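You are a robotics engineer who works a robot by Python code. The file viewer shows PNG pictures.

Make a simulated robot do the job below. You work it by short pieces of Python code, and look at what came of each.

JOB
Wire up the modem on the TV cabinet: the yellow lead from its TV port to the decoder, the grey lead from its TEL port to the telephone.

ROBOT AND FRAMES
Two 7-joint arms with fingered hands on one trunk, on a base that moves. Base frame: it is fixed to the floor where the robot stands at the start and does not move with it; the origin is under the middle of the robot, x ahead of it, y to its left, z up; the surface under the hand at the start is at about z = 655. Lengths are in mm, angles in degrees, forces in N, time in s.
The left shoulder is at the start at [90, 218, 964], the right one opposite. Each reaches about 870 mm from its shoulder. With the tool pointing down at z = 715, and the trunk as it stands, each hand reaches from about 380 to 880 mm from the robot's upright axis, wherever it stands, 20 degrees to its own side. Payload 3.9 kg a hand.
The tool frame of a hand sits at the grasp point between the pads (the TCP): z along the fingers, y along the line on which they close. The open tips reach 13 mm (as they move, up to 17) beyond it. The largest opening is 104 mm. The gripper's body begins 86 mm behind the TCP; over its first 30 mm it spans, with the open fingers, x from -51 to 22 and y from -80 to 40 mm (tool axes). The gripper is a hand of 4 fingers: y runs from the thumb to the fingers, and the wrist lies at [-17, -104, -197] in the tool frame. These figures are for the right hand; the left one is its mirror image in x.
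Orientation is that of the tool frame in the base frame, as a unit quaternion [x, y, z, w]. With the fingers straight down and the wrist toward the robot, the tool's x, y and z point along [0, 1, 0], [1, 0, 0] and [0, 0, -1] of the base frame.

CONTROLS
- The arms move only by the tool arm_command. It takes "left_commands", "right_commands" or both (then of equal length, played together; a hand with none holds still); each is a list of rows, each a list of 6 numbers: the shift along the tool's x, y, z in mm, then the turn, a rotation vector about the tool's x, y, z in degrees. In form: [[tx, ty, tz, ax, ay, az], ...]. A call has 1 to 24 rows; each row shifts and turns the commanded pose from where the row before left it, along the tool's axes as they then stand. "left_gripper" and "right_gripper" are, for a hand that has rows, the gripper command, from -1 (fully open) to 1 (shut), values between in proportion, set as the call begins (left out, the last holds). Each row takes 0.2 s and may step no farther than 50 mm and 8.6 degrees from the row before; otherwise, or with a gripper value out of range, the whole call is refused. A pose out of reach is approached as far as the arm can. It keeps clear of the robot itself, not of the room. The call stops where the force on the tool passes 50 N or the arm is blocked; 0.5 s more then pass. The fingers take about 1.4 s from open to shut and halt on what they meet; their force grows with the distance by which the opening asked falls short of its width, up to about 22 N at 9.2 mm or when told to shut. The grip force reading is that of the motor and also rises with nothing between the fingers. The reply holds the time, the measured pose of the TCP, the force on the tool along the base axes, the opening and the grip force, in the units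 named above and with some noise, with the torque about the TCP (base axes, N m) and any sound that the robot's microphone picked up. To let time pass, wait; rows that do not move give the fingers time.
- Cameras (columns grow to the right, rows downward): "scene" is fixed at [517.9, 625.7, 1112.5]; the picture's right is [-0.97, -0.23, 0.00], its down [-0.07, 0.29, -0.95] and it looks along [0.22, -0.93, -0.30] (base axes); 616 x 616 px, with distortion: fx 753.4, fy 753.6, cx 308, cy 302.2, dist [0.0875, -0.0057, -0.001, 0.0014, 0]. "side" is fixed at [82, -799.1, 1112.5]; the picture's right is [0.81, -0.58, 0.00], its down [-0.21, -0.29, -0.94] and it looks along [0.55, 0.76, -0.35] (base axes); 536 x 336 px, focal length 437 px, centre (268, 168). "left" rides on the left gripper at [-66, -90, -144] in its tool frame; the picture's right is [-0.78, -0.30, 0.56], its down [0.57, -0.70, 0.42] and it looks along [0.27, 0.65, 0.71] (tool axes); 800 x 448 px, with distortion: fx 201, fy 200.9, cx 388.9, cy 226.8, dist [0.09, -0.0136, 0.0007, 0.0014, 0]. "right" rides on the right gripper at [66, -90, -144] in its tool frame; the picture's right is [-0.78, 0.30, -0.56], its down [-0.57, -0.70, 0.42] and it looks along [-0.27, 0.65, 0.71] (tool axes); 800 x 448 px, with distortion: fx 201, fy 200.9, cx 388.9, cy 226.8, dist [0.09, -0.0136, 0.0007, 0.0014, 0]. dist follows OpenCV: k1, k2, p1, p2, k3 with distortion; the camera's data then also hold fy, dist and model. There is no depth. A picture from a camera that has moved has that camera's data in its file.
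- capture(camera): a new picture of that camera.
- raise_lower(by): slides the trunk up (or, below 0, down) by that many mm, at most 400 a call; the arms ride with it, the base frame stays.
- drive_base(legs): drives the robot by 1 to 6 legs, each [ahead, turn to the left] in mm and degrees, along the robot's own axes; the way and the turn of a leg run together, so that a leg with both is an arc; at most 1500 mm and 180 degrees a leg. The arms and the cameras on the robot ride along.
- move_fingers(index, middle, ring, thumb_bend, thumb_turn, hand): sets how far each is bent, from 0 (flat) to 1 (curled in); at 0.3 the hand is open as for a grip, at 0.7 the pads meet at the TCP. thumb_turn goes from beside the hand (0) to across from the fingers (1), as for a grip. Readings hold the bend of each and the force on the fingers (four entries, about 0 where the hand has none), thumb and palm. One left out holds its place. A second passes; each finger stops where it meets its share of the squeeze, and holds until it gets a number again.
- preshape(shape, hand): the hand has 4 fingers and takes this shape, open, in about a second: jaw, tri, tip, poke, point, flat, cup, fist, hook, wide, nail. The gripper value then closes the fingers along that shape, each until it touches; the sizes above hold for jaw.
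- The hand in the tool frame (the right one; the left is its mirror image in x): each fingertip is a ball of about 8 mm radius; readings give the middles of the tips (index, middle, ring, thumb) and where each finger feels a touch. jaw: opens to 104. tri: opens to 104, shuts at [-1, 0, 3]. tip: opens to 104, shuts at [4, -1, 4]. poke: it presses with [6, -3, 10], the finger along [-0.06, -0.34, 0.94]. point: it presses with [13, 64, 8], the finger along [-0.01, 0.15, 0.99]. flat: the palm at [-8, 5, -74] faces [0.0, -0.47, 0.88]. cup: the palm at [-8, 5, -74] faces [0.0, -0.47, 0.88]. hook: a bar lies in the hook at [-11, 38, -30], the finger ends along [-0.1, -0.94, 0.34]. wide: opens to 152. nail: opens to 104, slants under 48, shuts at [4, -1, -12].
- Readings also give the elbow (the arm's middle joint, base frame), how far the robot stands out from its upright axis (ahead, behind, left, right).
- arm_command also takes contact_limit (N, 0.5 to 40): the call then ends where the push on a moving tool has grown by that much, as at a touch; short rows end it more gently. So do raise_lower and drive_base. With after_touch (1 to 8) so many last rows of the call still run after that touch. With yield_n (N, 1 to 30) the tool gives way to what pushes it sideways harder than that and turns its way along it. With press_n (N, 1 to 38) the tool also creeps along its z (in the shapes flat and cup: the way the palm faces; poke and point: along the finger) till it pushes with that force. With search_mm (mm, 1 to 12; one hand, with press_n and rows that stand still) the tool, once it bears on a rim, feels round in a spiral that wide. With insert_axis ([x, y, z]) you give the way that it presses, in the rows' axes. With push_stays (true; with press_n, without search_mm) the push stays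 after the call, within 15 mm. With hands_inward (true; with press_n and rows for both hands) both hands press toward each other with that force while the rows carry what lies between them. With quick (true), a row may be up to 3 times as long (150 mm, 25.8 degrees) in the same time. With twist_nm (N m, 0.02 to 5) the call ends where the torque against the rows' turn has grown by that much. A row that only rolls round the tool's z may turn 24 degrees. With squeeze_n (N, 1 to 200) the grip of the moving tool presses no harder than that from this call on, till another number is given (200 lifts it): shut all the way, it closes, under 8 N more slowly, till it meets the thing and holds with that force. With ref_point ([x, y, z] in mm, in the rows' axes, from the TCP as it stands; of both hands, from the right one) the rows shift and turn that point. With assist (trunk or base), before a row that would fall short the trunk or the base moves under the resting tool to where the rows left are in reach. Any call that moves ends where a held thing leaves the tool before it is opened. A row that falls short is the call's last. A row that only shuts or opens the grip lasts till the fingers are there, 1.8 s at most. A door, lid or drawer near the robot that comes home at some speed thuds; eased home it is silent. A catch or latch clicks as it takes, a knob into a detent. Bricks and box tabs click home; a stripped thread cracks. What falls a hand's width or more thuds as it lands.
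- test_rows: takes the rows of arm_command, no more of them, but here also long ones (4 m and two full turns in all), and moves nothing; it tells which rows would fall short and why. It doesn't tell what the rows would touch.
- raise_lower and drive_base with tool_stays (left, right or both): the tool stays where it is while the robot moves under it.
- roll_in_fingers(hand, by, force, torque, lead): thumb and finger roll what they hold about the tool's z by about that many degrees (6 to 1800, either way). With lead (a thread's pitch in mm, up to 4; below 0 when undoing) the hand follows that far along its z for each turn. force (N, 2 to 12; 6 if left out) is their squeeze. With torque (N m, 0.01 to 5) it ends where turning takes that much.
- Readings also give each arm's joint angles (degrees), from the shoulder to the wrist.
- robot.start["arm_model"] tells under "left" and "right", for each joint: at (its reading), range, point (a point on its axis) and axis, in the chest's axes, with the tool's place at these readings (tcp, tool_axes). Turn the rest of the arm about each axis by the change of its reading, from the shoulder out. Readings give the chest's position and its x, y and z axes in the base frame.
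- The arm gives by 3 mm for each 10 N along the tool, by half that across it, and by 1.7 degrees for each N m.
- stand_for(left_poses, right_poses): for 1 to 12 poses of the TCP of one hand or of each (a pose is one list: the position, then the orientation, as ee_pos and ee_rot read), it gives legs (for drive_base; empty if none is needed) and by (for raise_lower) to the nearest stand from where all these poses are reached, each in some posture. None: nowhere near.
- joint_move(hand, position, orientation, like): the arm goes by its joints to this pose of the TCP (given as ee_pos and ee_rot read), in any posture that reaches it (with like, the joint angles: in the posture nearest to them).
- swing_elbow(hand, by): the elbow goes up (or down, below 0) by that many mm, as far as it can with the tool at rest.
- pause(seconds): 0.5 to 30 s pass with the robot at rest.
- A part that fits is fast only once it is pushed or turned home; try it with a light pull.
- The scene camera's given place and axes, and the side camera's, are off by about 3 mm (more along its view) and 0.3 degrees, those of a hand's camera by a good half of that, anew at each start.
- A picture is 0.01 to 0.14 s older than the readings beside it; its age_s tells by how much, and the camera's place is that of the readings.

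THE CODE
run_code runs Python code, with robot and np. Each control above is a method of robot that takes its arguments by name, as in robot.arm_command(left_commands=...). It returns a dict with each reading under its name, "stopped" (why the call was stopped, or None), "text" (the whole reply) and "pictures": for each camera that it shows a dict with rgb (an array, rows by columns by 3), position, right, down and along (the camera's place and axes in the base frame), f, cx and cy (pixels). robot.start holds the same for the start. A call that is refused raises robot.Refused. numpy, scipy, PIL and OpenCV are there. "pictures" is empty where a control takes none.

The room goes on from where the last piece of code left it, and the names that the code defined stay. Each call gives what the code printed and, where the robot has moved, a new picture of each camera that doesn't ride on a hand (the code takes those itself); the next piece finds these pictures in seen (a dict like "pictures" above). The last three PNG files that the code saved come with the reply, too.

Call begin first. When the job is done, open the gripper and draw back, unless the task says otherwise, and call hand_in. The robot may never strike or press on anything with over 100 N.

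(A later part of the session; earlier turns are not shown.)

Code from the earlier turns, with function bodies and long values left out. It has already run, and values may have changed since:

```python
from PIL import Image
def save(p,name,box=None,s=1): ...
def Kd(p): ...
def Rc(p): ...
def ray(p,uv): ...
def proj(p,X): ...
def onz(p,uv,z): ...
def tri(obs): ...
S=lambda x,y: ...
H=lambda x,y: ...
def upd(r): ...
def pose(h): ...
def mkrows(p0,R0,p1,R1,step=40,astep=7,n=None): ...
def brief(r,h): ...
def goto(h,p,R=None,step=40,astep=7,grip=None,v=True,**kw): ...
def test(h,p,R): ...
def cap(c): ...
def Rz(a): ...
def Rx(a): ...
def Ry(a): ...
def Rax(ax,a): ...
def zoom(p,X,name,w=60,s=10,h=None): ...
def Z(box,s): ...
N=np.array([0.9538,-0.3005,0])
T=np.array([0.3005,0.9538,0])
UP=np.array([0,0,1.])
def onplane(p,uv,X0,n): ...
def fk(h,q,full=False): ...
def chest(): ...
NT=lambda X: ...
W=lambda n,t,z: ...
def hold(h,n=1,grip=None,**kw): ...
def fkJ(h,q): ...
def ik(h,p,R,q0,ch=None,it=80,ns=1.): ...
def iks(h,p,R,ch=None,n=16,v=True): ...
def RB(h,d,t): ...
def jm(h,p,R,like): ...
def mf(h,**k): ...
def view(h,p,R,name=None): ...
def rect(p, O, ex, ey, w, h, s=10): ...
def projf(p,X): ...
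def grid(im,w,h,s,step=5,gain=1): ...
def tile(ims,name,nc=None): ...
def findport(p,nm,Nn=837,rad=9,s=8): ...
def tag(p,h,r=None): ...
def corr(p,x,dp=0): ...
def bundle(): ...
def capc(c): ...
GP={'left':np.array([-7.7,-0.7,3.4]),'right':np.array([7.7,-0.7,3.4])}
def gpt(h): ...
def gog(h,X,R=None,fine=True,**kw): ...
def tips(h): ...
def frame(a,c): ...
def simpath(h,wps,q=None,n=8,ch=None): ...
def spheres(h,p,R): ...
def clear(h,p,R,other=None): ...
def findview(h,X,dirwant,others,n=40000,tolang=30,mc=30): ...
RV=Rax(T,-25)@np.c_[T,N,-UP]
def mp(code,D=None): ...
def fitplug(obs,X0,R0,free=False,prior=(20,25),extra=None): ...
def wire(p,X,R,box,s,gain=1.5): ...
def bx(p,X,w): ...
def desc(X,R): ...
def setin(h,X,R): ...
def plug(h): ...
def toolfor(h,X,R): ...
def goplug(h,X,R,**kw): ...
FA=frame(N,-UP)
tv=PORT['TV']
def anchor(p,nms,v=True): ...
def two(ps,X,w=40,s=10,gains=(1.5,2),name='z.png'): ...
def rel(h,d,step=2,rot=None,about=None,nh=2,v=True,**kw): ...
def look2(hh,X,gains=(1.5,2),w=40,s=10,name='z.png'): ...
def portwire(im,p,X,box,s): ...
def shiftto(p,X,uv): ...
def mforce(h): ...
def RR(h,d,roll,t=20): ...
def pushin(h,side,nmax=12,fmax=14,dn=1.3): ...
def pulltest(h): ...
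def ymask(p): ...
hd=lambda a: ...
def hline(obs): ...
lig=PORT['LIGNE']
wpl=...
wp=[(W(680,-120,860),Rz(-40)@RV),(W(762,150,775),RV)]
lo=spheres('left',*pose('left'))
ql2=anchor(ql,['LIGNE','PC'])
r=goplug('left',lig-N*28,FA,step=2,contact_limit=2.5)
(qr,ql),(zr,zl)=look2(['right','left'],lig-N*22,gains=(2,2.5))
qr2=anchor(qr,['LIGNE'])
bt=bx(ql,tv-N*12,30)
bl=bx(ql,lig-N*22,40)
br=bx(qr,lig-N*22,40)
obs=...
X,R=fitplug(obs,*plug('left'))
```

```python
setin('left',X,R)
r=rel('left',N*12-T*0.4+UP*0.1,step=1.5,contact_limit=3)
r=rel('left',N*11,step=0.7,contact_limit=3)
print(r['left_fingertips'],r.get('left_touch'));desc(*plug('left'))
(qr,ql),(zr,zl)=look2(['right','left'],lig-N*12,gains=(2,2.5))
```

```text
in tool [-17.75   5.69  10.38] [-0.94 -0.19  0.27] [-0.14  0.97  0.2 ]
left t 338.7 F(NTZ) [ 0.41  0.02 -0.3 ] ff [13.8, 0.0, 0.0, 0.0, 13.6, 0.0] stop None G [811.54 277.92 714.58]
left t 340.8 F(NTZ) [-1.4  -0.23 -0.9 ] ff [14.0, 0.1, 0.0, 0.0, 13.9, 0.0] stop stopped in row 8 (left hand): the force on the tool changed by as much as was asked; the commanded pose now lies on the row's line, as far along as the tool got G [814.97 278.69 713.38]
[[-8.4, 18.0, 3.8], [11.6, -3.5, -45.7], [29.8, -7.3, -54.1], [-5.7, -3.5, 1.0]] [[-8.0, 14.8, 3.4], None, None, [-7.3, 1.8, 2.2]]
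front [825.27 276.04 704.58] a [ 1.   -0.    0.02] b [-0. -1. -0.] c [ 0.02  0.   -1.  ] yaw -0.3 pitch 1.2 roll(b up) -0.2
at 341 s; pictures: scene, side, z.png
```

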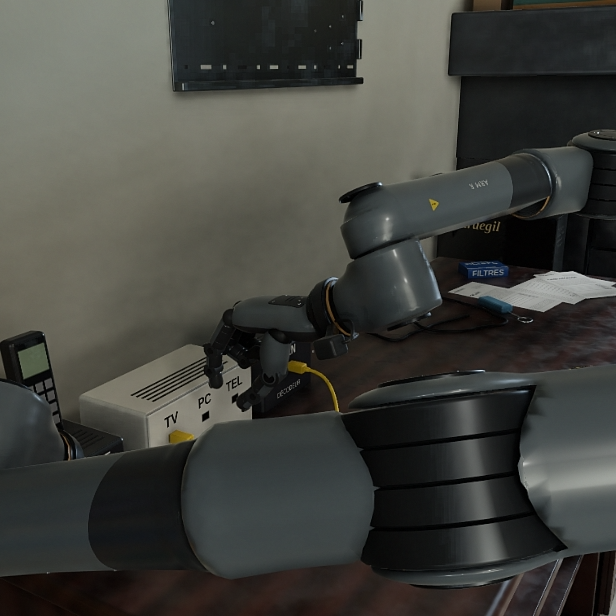

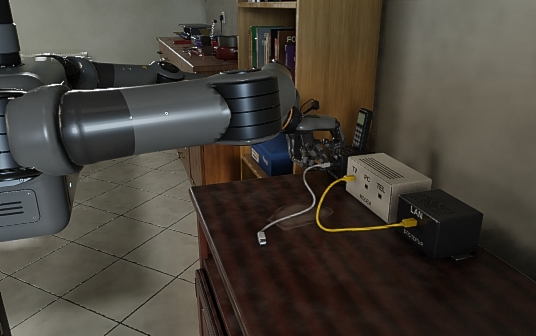

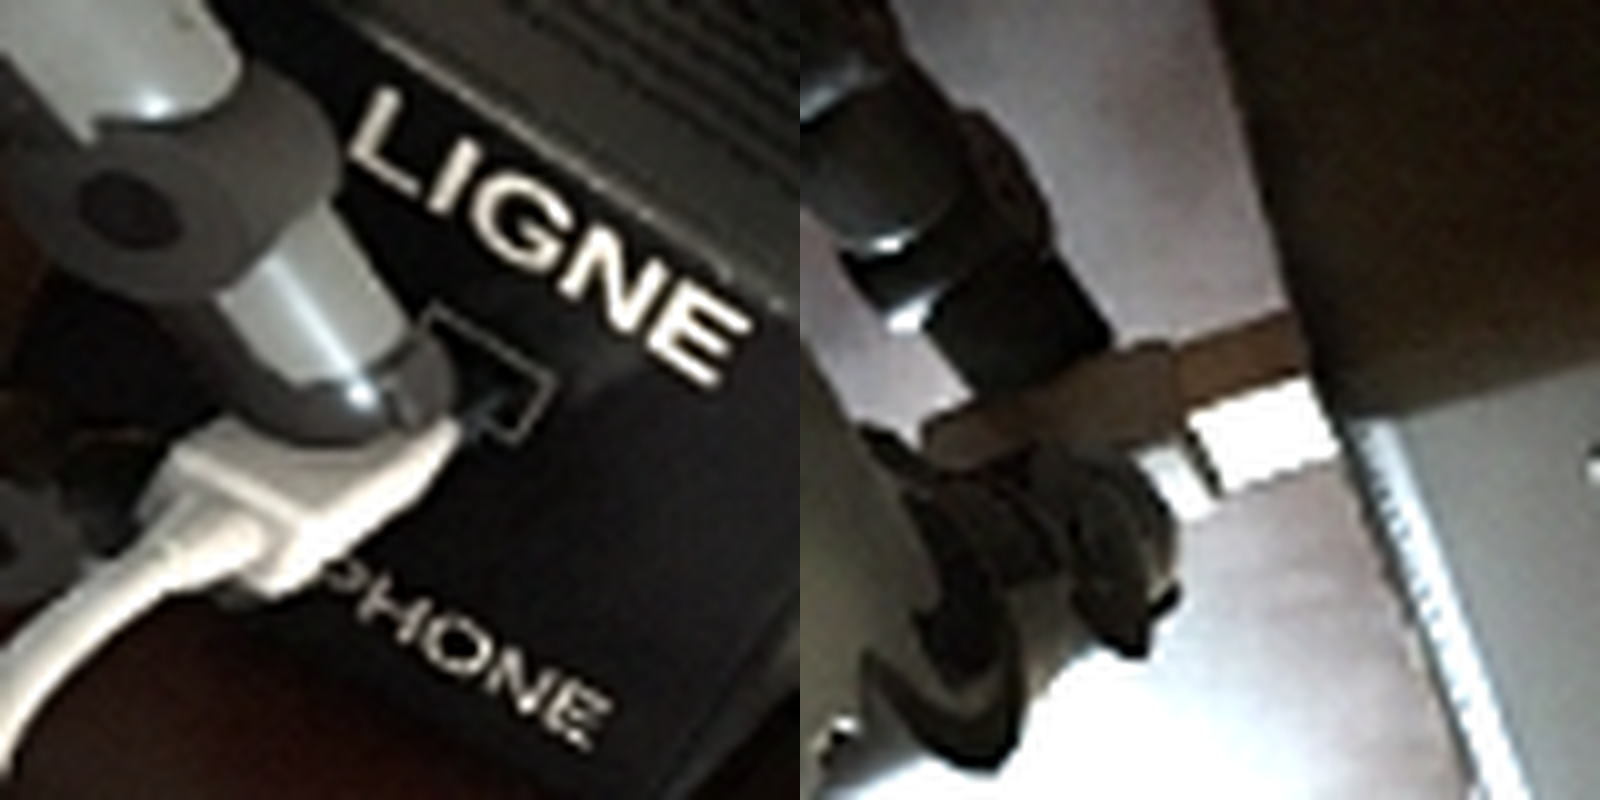

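```python
qr2=anchor(qr,['LIGNE']);print(findport(qr,'LIGNE',837.8))
qr2=shiftto(qr,lig,zr(476,374))
obs=[(qr2,c,zr(*u)) for c,u in {'B+-':(300,520),'B--':(170,450),'B++':(272,598),'B-+':(140,512),'F+-':(462,425),'F++':(432,490)}.items()]
obs+=[(ql,c,zl(*u)) for c,u in {'F--':(1182,428),'F+-':(1215,510),'F-+':(1167,342),'B-+':(925,425),'N--':(1308,378),'N+-':(1340,452)}.items()]
X,R=fitplug(obs,*plug('left'));desc(X,R);print('nose rel port',NT(X+R[:,0]*13-lig))
br=bx(qr,lig-N*5,20)
a=Image.fromarray(np.clip(qr['rgb']*5.,0,255).astype(np.uint8)).crop(br).resize((800,800),Image.LANCZOS)
tile([a,portwire(wire(qr2,X,R,br,20,4),qr2,lig,br,20)],'z.png')
```

```text
right LIGNE (0.47, array([837.83, 276.51, 705.75]))
 shift [0. 0. 0.]
(array([258.29, 204.15]), 0.47000566124916077, array([837.83, 276.51, 705.75]))
shift [ 0.12 -0.27  0.04]
rms px 0.84 sd [0.34 0.36 0.35 2.14 1.27 1.08] 
front [824.5 276.1 705.5] a [ 1.   -0.03  0.04] b [-0.03 -1.   -0.01] c [ 0.04  0.01 -1.  ] yaw -1.5 pitch 2.2 roll(b up) -0.7
nose rel port [-0.86 -0.82  0.37]
at 341 s; pictures: z.png
```

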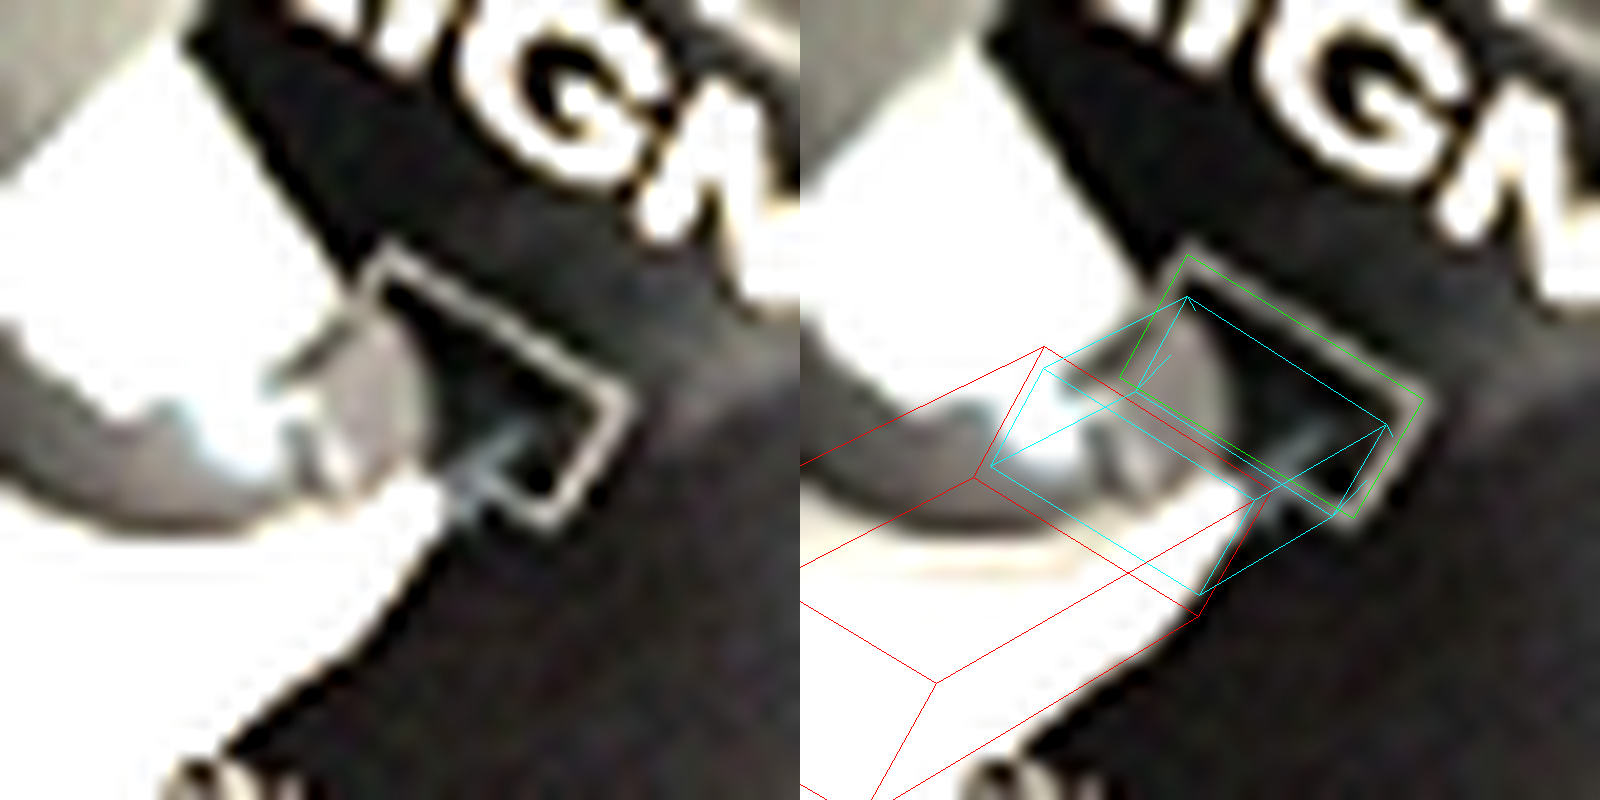

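```python
r=rel('left',-N*2,step=1,nh=1)
r=rel('left',-T*1.3,step=0.7,nh=1)
r=rel('left',N*10,step=0.7,contact_limit=3)
print(r['left_fingertips'],r.get('left_touch'));desc(*plug('left'))
(qr,ql),(zr,zl)=look2(['right','left'],lig-N*8,gains=(3,2.5),w=25,s=16)
```

```text
left t 341.7 F(NTZ) [-0.33 -0.63  0.7 ] ff [13.9, 0.0, 0.1, 0.0, 13.8, 0.1] stop None G [813.49 279.06 711.98]
left t 342.4 F(NTZ) [-0.67 -0.21 -0.2 ] ff [14.0, 0.0, 0.0, 0.0, 14.0, 0.0] stop None G [812.35 276.71 713.37]
left t 344.9 F(NTZ) [-1.66 -0.73  0.7 ] ff [13.9, 0.0, 0.0, 0.0, 14.8, 0.0] stop stopped in row 10 (left hand): the force on the tool changed by as much as was asked; the commanded pose now lies on the row's line, as far along as the tool got G [816.7  277.87 712.98]
[[-8.4, 18.0, 3.8], [11.6, -3.5, -45.7], [29.8, -7.3, -54.1], [-6.0, -3.2, 1.1]] [[-8.0, 14.5, 3.2], None, None, [-7.2, 1.5, 2.3]]
front [827.   275.23 704.18] a [ 1.   -0.    0.02] b [-0. -1. -0.] c [ 0.02  0.   -1.  ] yaw -0.3 pitch 1.2 roll(b up) -0.2
at 345 s; pictures: scene, side, z.png
```

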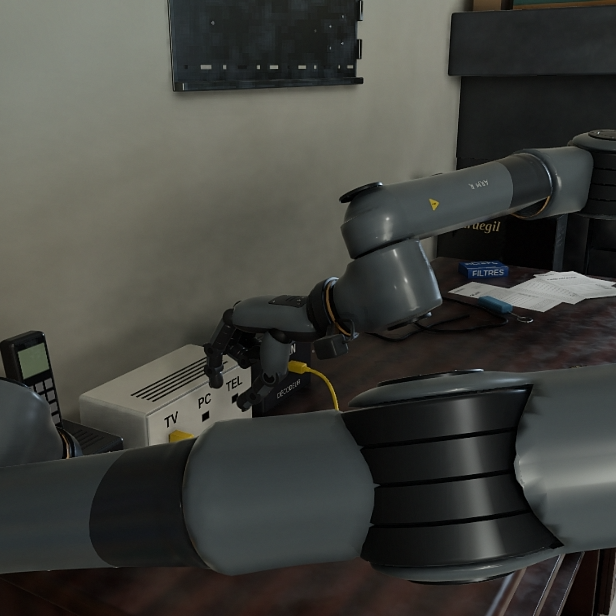

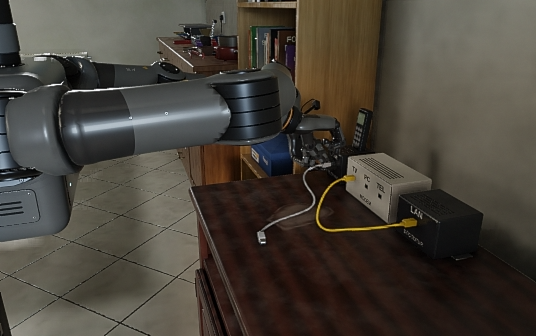

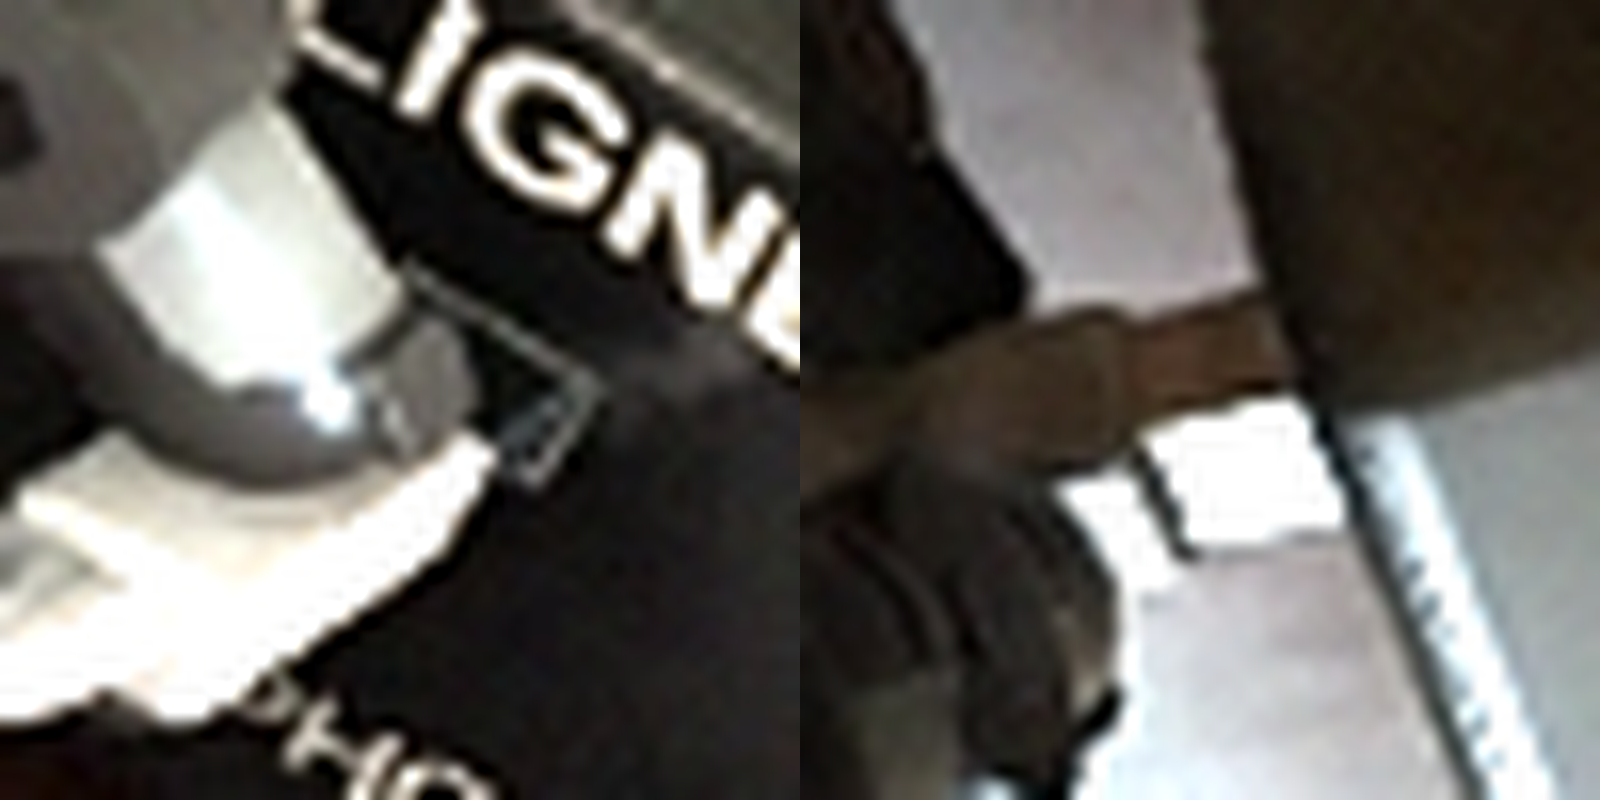

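```python
r=rel('left',UP*0.7,nh=3);print(mforce('left'))
sn=pushin('left',1,nmax=4,fmax=6)
(qr,ql),(zr,zl)=look2(['right','left'],lig-N*8,gains=(3,2.5),w=25,s=16)
```

```text
left t 345.8 F(NTZ) [-2.23 -0.91 -0.7 ] ff [14.2, 0.1, 0.0, 0.1, 14.2, 0.0] stop None G [817.09 276.94 714.86]
[-2.24  0.64  0.06]
0 F [-2.66  0.29  0.08] G [818.23 276.98 714.47] [14.2, 0.1, 0.0, 0.0, 14.4, 0.1] [[-7.9, 14.1, 2.7], None, None, [-7.1, 2.3, 1.9]] [] None
1 F [-4.32  0.53  0.36] G [819.56 277.1  713.75] [14.1, 0.0, 0.0, 0.0, 14.6, 0.0] [[-7.7, 14.3, 3.5], None, None, [-6.2, 2.3, 1.8]] [] None
2 F [-5.12  0.89  0.53] G [820.95 277.01 714.15] [14.3, 0.0, 0.1, 0.1, 14.9, 0.0] [[-7.0, 14.1, 3.5], None, None, [-6.4, 1.6, 2.3]] [] None
3 F [-4.74  1.21 -0.07] G [822.38 277.46 713.75] [14.5, 0.0, 0.0, 0.0, 14.6, 0.0] [[-8.3, 14.3, 2.9], None, None, [-6.8, 1.6, 2.5]] [] None
at 350 s; pictures: scene, side, z.png
```

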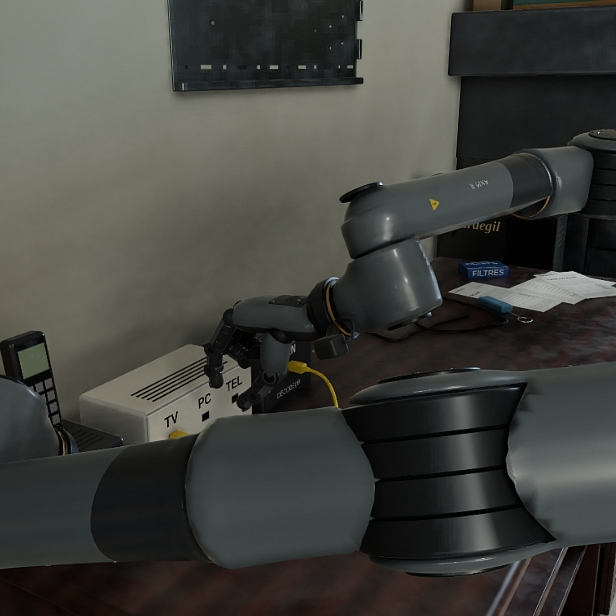

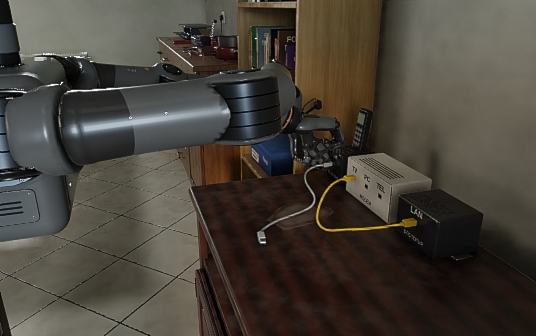

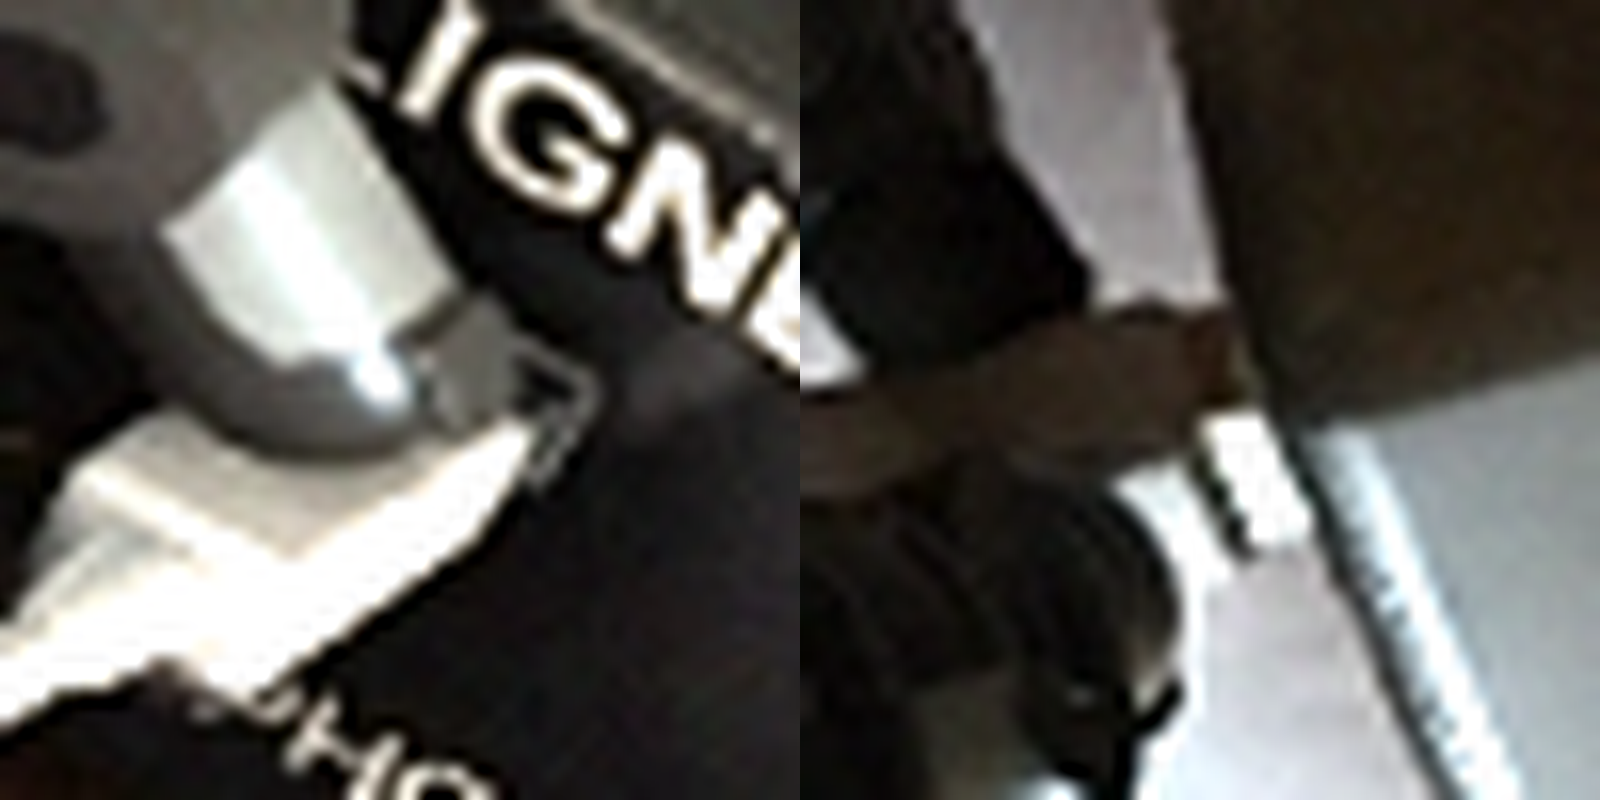

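```python
sn=pushin('left',1,nmax=10,fmax=14)
(qr,ql),(zr,zl)=look2(['right','left'],lig-N*8,gains=(2,2.5),w=40,s=10)
```

```text
0 F [-6.91  1.34 -0.08] G [821.7  276.61 714.04] [14.4, 0.1, 0.0, 0.0, 15.0, 0.1] [[-8.1, 14.4, 3.0], None, None, [-6.5, 1.5, 2.1]] [] None
1 F [-8.08  1.39  0.61] G [822.08 276.7  713.94] [14.3, 0.0, 0.0, 0.1, 15.2, 0.0] [[-7.7, 13.9, 2.3], None, None, [-6.1, 1.2, 1.6]] [] None
2 F [-10.53   1.41   0.6 ] G [822.68 277.09 712.72] [14.1, 0.0, 0.0, 0.0, 15.6, 0.0] [[-7.8, 14.4, 3.0], None, None, [-6.2, 2.8, 2.7]] [] None
3 F [-10.89   1.75   0.34] G [824.6  276.37 715.3 ] [14.4, 0.1, 0.1, 0.1, 15.3, 0.0] [[-7.1, 14.5, 3.2], None, None, [-5.8, 3.1, 1.3]] [] None
4 F [-12.12   2.75   0.65] G [825.66 277.34 713.1 ] [14.4, 0.1, 0.1, 0.0, 15.8, 0.1] [[-7.5, 14.9, 3.2], None, None, [-5.2, 1.9, 1.4]] [] None
5 F [-12.91   2.67   1.07] G [826.36 277.45 715.12] [14.6, 0.1, 0.0, 0.1, 16.1, 0.0] [[-7.6, 15.6, 2.7], None, None, [-4.5, 2.9, 1.0]] [] None
6 F [-14.51   2.81   1.35] G [826.76 278.52 716.02] [14.6, 0.1, 0.1, 0.0, 16.4, 0.1] [[-8.0, 14.5, 3.3], None, None, [-4.1, 3.3, 1.0]] [] None
at 358 s; pictures: scene, side, z.png
```

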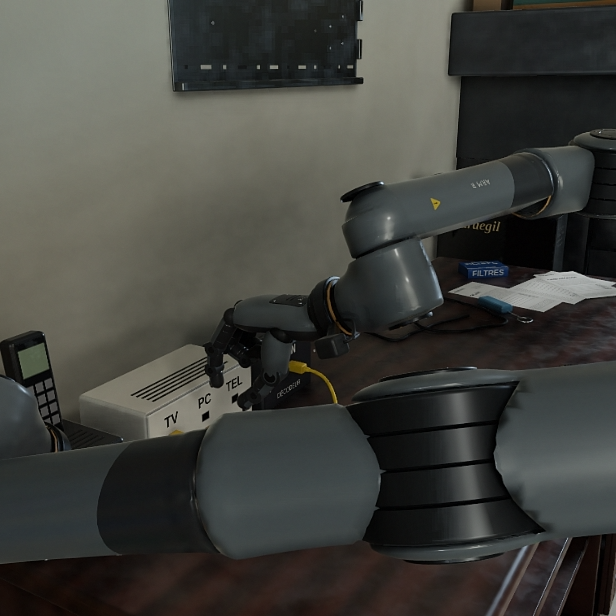

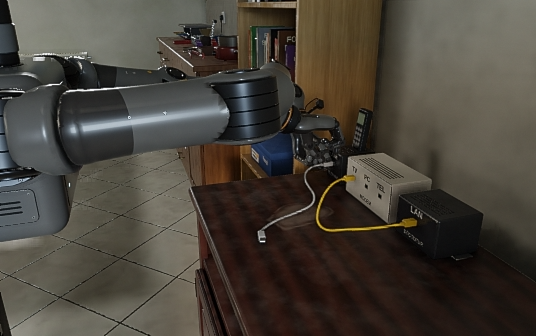

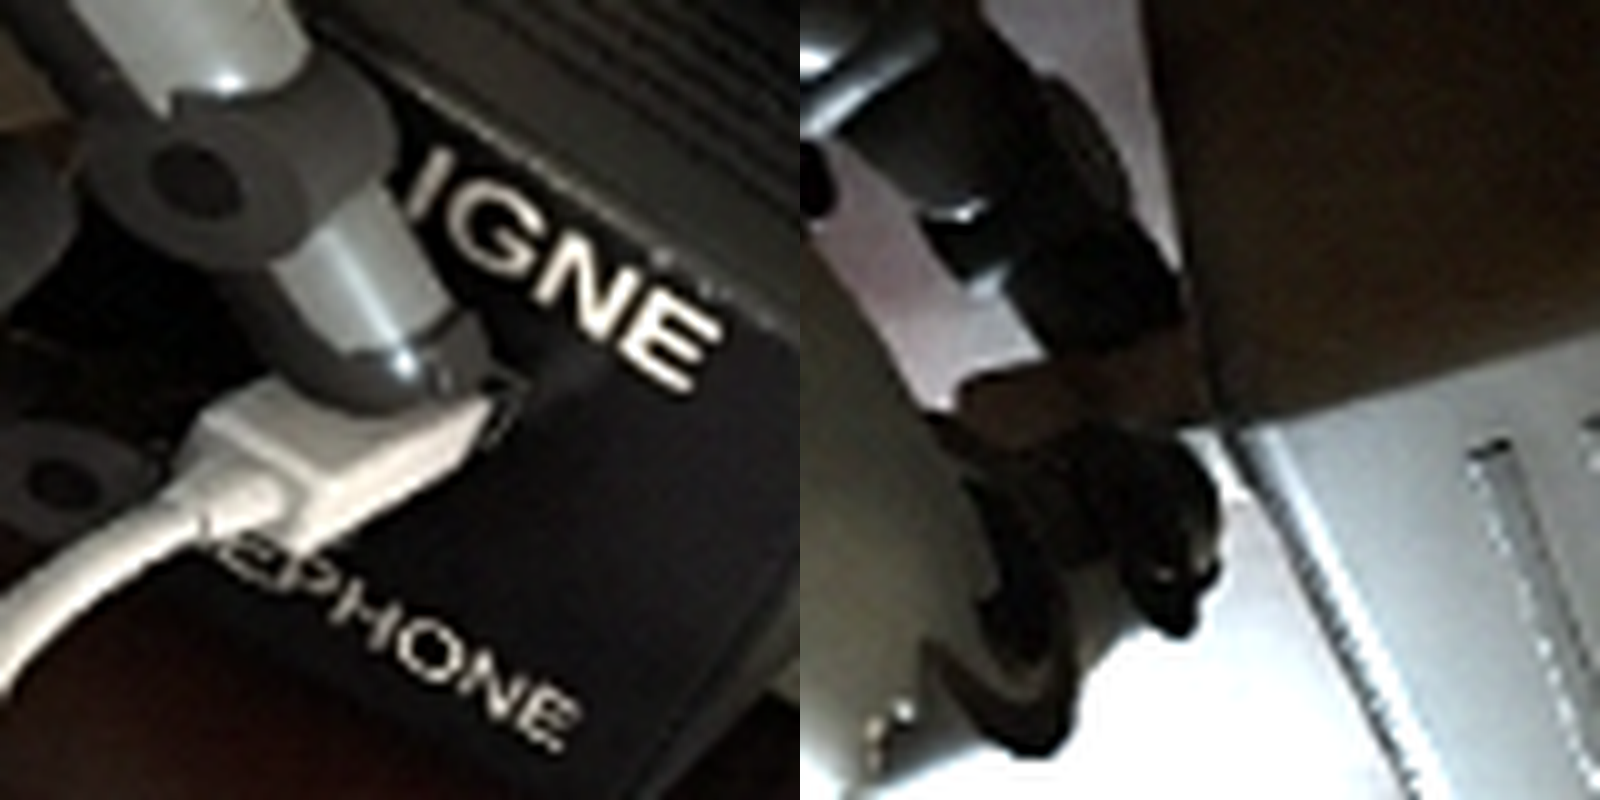

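```python
def nudge(h,d):
    r=rel(h,d,step=0.5,nh=3,v=False);s=[l for l in r['text'].split('\n') if 'heard' in l]
    print('F',mforce(h),'G',NT(gpt(h)),r[h+'_finger forces'],r[h+'_fingertips'][0],r[h+'_fingertips'][3],r.get(h+'_touch'),s,r['stopped']);return bool(s)
for d in [UP*1.0,UP*0.8-T*0.6,UP*0.6-T*0.5]:
    if nudge('left',d):break
(qr,ql),(zr,zl)=look2(['right','left'],lig-N*8,gains=(2,2.5),w=40,s=10)
```

```text
F [-12.67   3.1   -0.29] G [826.66 278.15 716.41] [14.8, 0.0, 0.1, 0.0, 15.4, 0.0] [-8.3, 19.1, 4.1] [-4.3, -2.5, 0.3] [[-7.9, 14.6, 2.3], None, None, [-4.9, 3.6, 0.6]] [] None
F [-12.17   3.71  -0.31] G [826.77 277.47 715.51] [15.2, 0.1, 0.0, 0.0, 15.2, 0.1] [-8.6, 20.8, 4.8] [-4.3, -2.5, 0.3] [[-8.4, 14.9, 2.7], None, None, [-5.4, 3.8, 1.6]] [] None
F [-11.88   2.87  -1.53] G [826.82 276.96 715.99] [15.3, 0.0, 0.0, 0.0, 14.4, 0.0] [-8.6, 20.8, 4.8] [-4.3, -2.5, 0.3] [[-7.9, 14.5, 2.5], None, None, [-4.5, 3.8, 1.4]] [] None
at 361 s; pictures: scene, side, z.png
```

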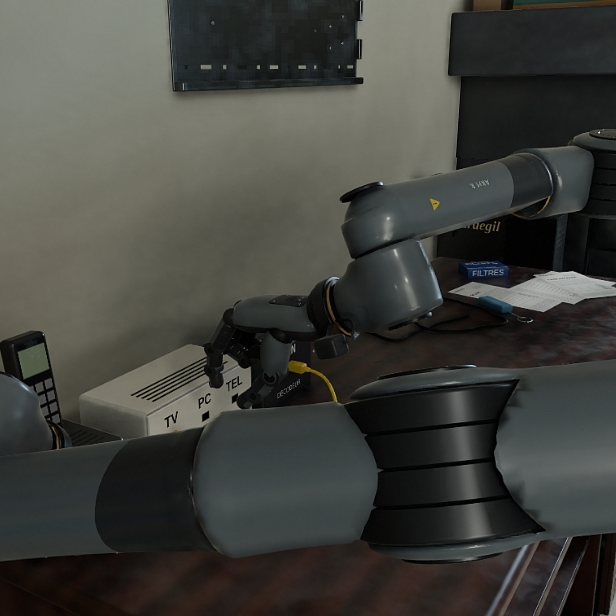

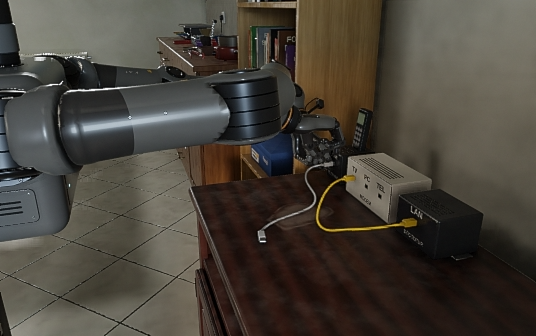

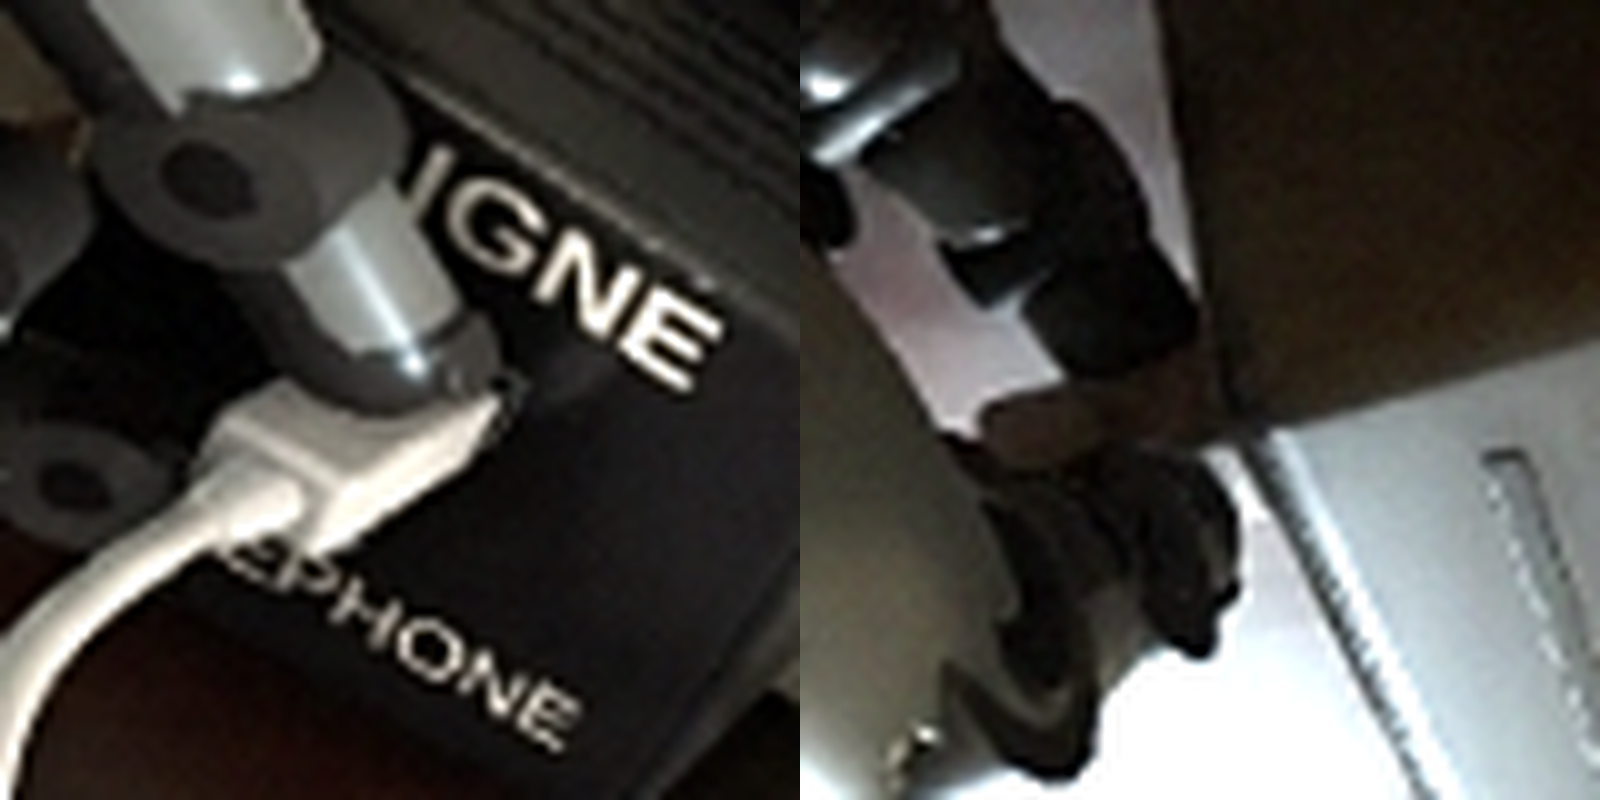

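```python
for i in range(4):
    if nudge('left',N*1.0) or mforce('left')[0]<-15:break
(qr,ql),(zr,zl)=look2(['right','left'],lig-N*8,gains=(2,2.5),w=40,s=10)
```

```text
F [-8.59  2.4  -1.8 ] G [830.92 275.64 716.3 ] [15.4, 0.0, 0.1, 0.0, 14.1, 0.0] [-8.6, 20.8, 4.8] [-4.3, -2.5, 0.3] [[-8.6, 14.8, 3.1], None, None, [-5.3, 4.4, 0.7]] ['heard: snap'] None
at 363 s; pictures: scene, side, z.png
```

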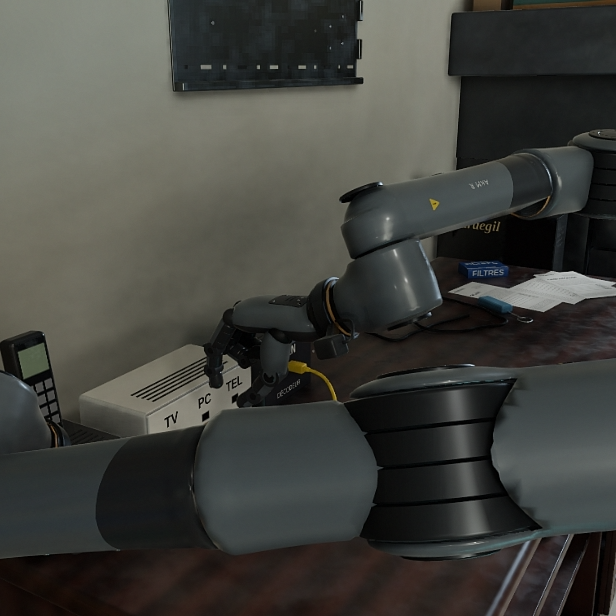

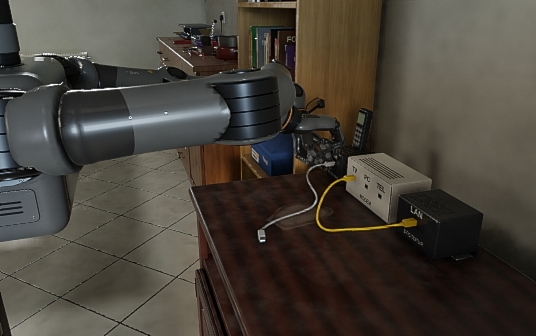

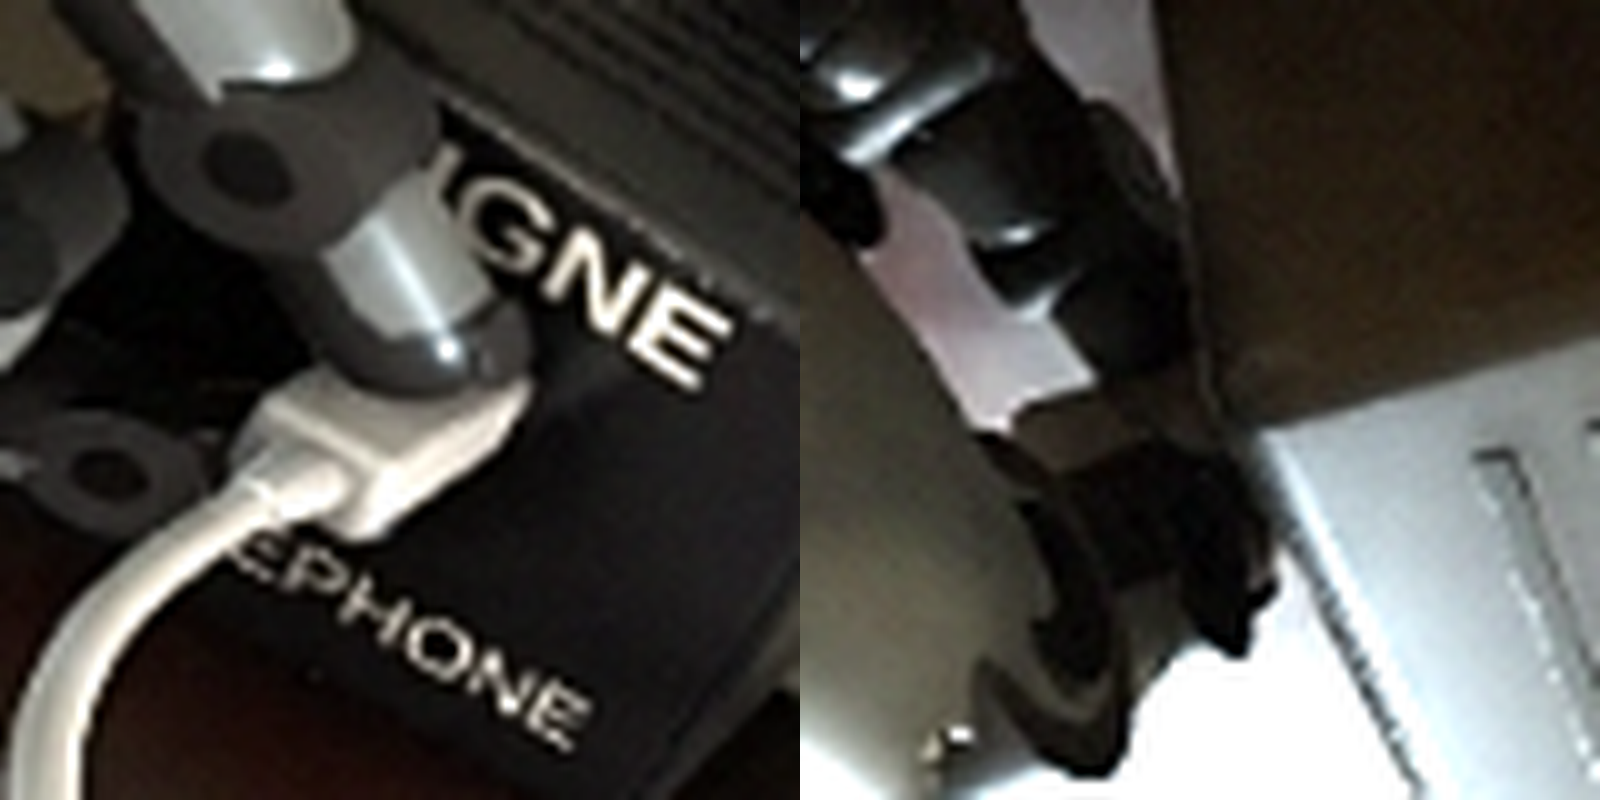

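```python
pulltest('left')
r=mf('left',index=0.59,thumb_bend=0.63,thumb_turn=1.0)
print(r['left_force'],r.get('left_touch'))
r=rel('left',T*26-N*8,step=3,contact_limit=3)
r=rel('left',T*8-N*22+UP*25,step=5,contact_limit=3)
r=rel('left',-N*50+UP*70,step=15)
(qr,ql),_=look2(['right','left'],lig-N*12,gains=(2,2));save(qr,'r.png',s=2);save(ql,'l.png',s=2)
```

```text
seat [-9.97  3.31 -0.66] [831.64 275.64 717.11]
   [-5.42  2.46 -1.21] [831.11 275.69 717.33] []
   [-1.68  1.89 -1.01] [829.1  276.13 716.75] []
   [ 0.6   0.83 -0.21] [828.66 276.19 716.57] []
   [3.28 0.1  0.38] [830.4  276.62 716.78] []
left t 370.0 F(NTZ) [ 1.07 -0.08  0.8 ] ff [14.0, 0.0, 0.0, 0.0, 14.8, 0.0] stop None G [830.6  276.69 716.68]
{'index': 0.59, 'thumb_bend': 0.63, 'thumb_turn': 1.0} -> [0.59, 0.93, 0.95, 0.63, 1.0] idx [-9.1, 22.1, 4.7] th [-0.7, -17.7, 3.0] [0.1, 0.0, 0.1, 0.1, 0.1, 0.0] 26.2
[0.1, 0.2, -0.3] None
left t 373.8 F(NTZ) [ 0.25 -0.45  0.3 ] ff [0.0, 0.1, 0.0, 0.0, 0.1, 0.1] stop None G [820.52 304.34 716.97]
left t 375.8 F(NTZ) [ 1.36  0.01 -0.6 ] ff [0.0, 0.0, 0.0, 0.1, 0.0, 0.0] stop None G [797.5  310.49 742.47]
left t 377.7 F(NTZ) [ 0.48  0.15 -0.1 ] ff [0.0, 0.1, 0.0, 0.0, 0.0, 0.1] stop None G [748.76 310.46 811.87]
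at 378 s; pictures: scene, side, z.png, r.png, l.png
```

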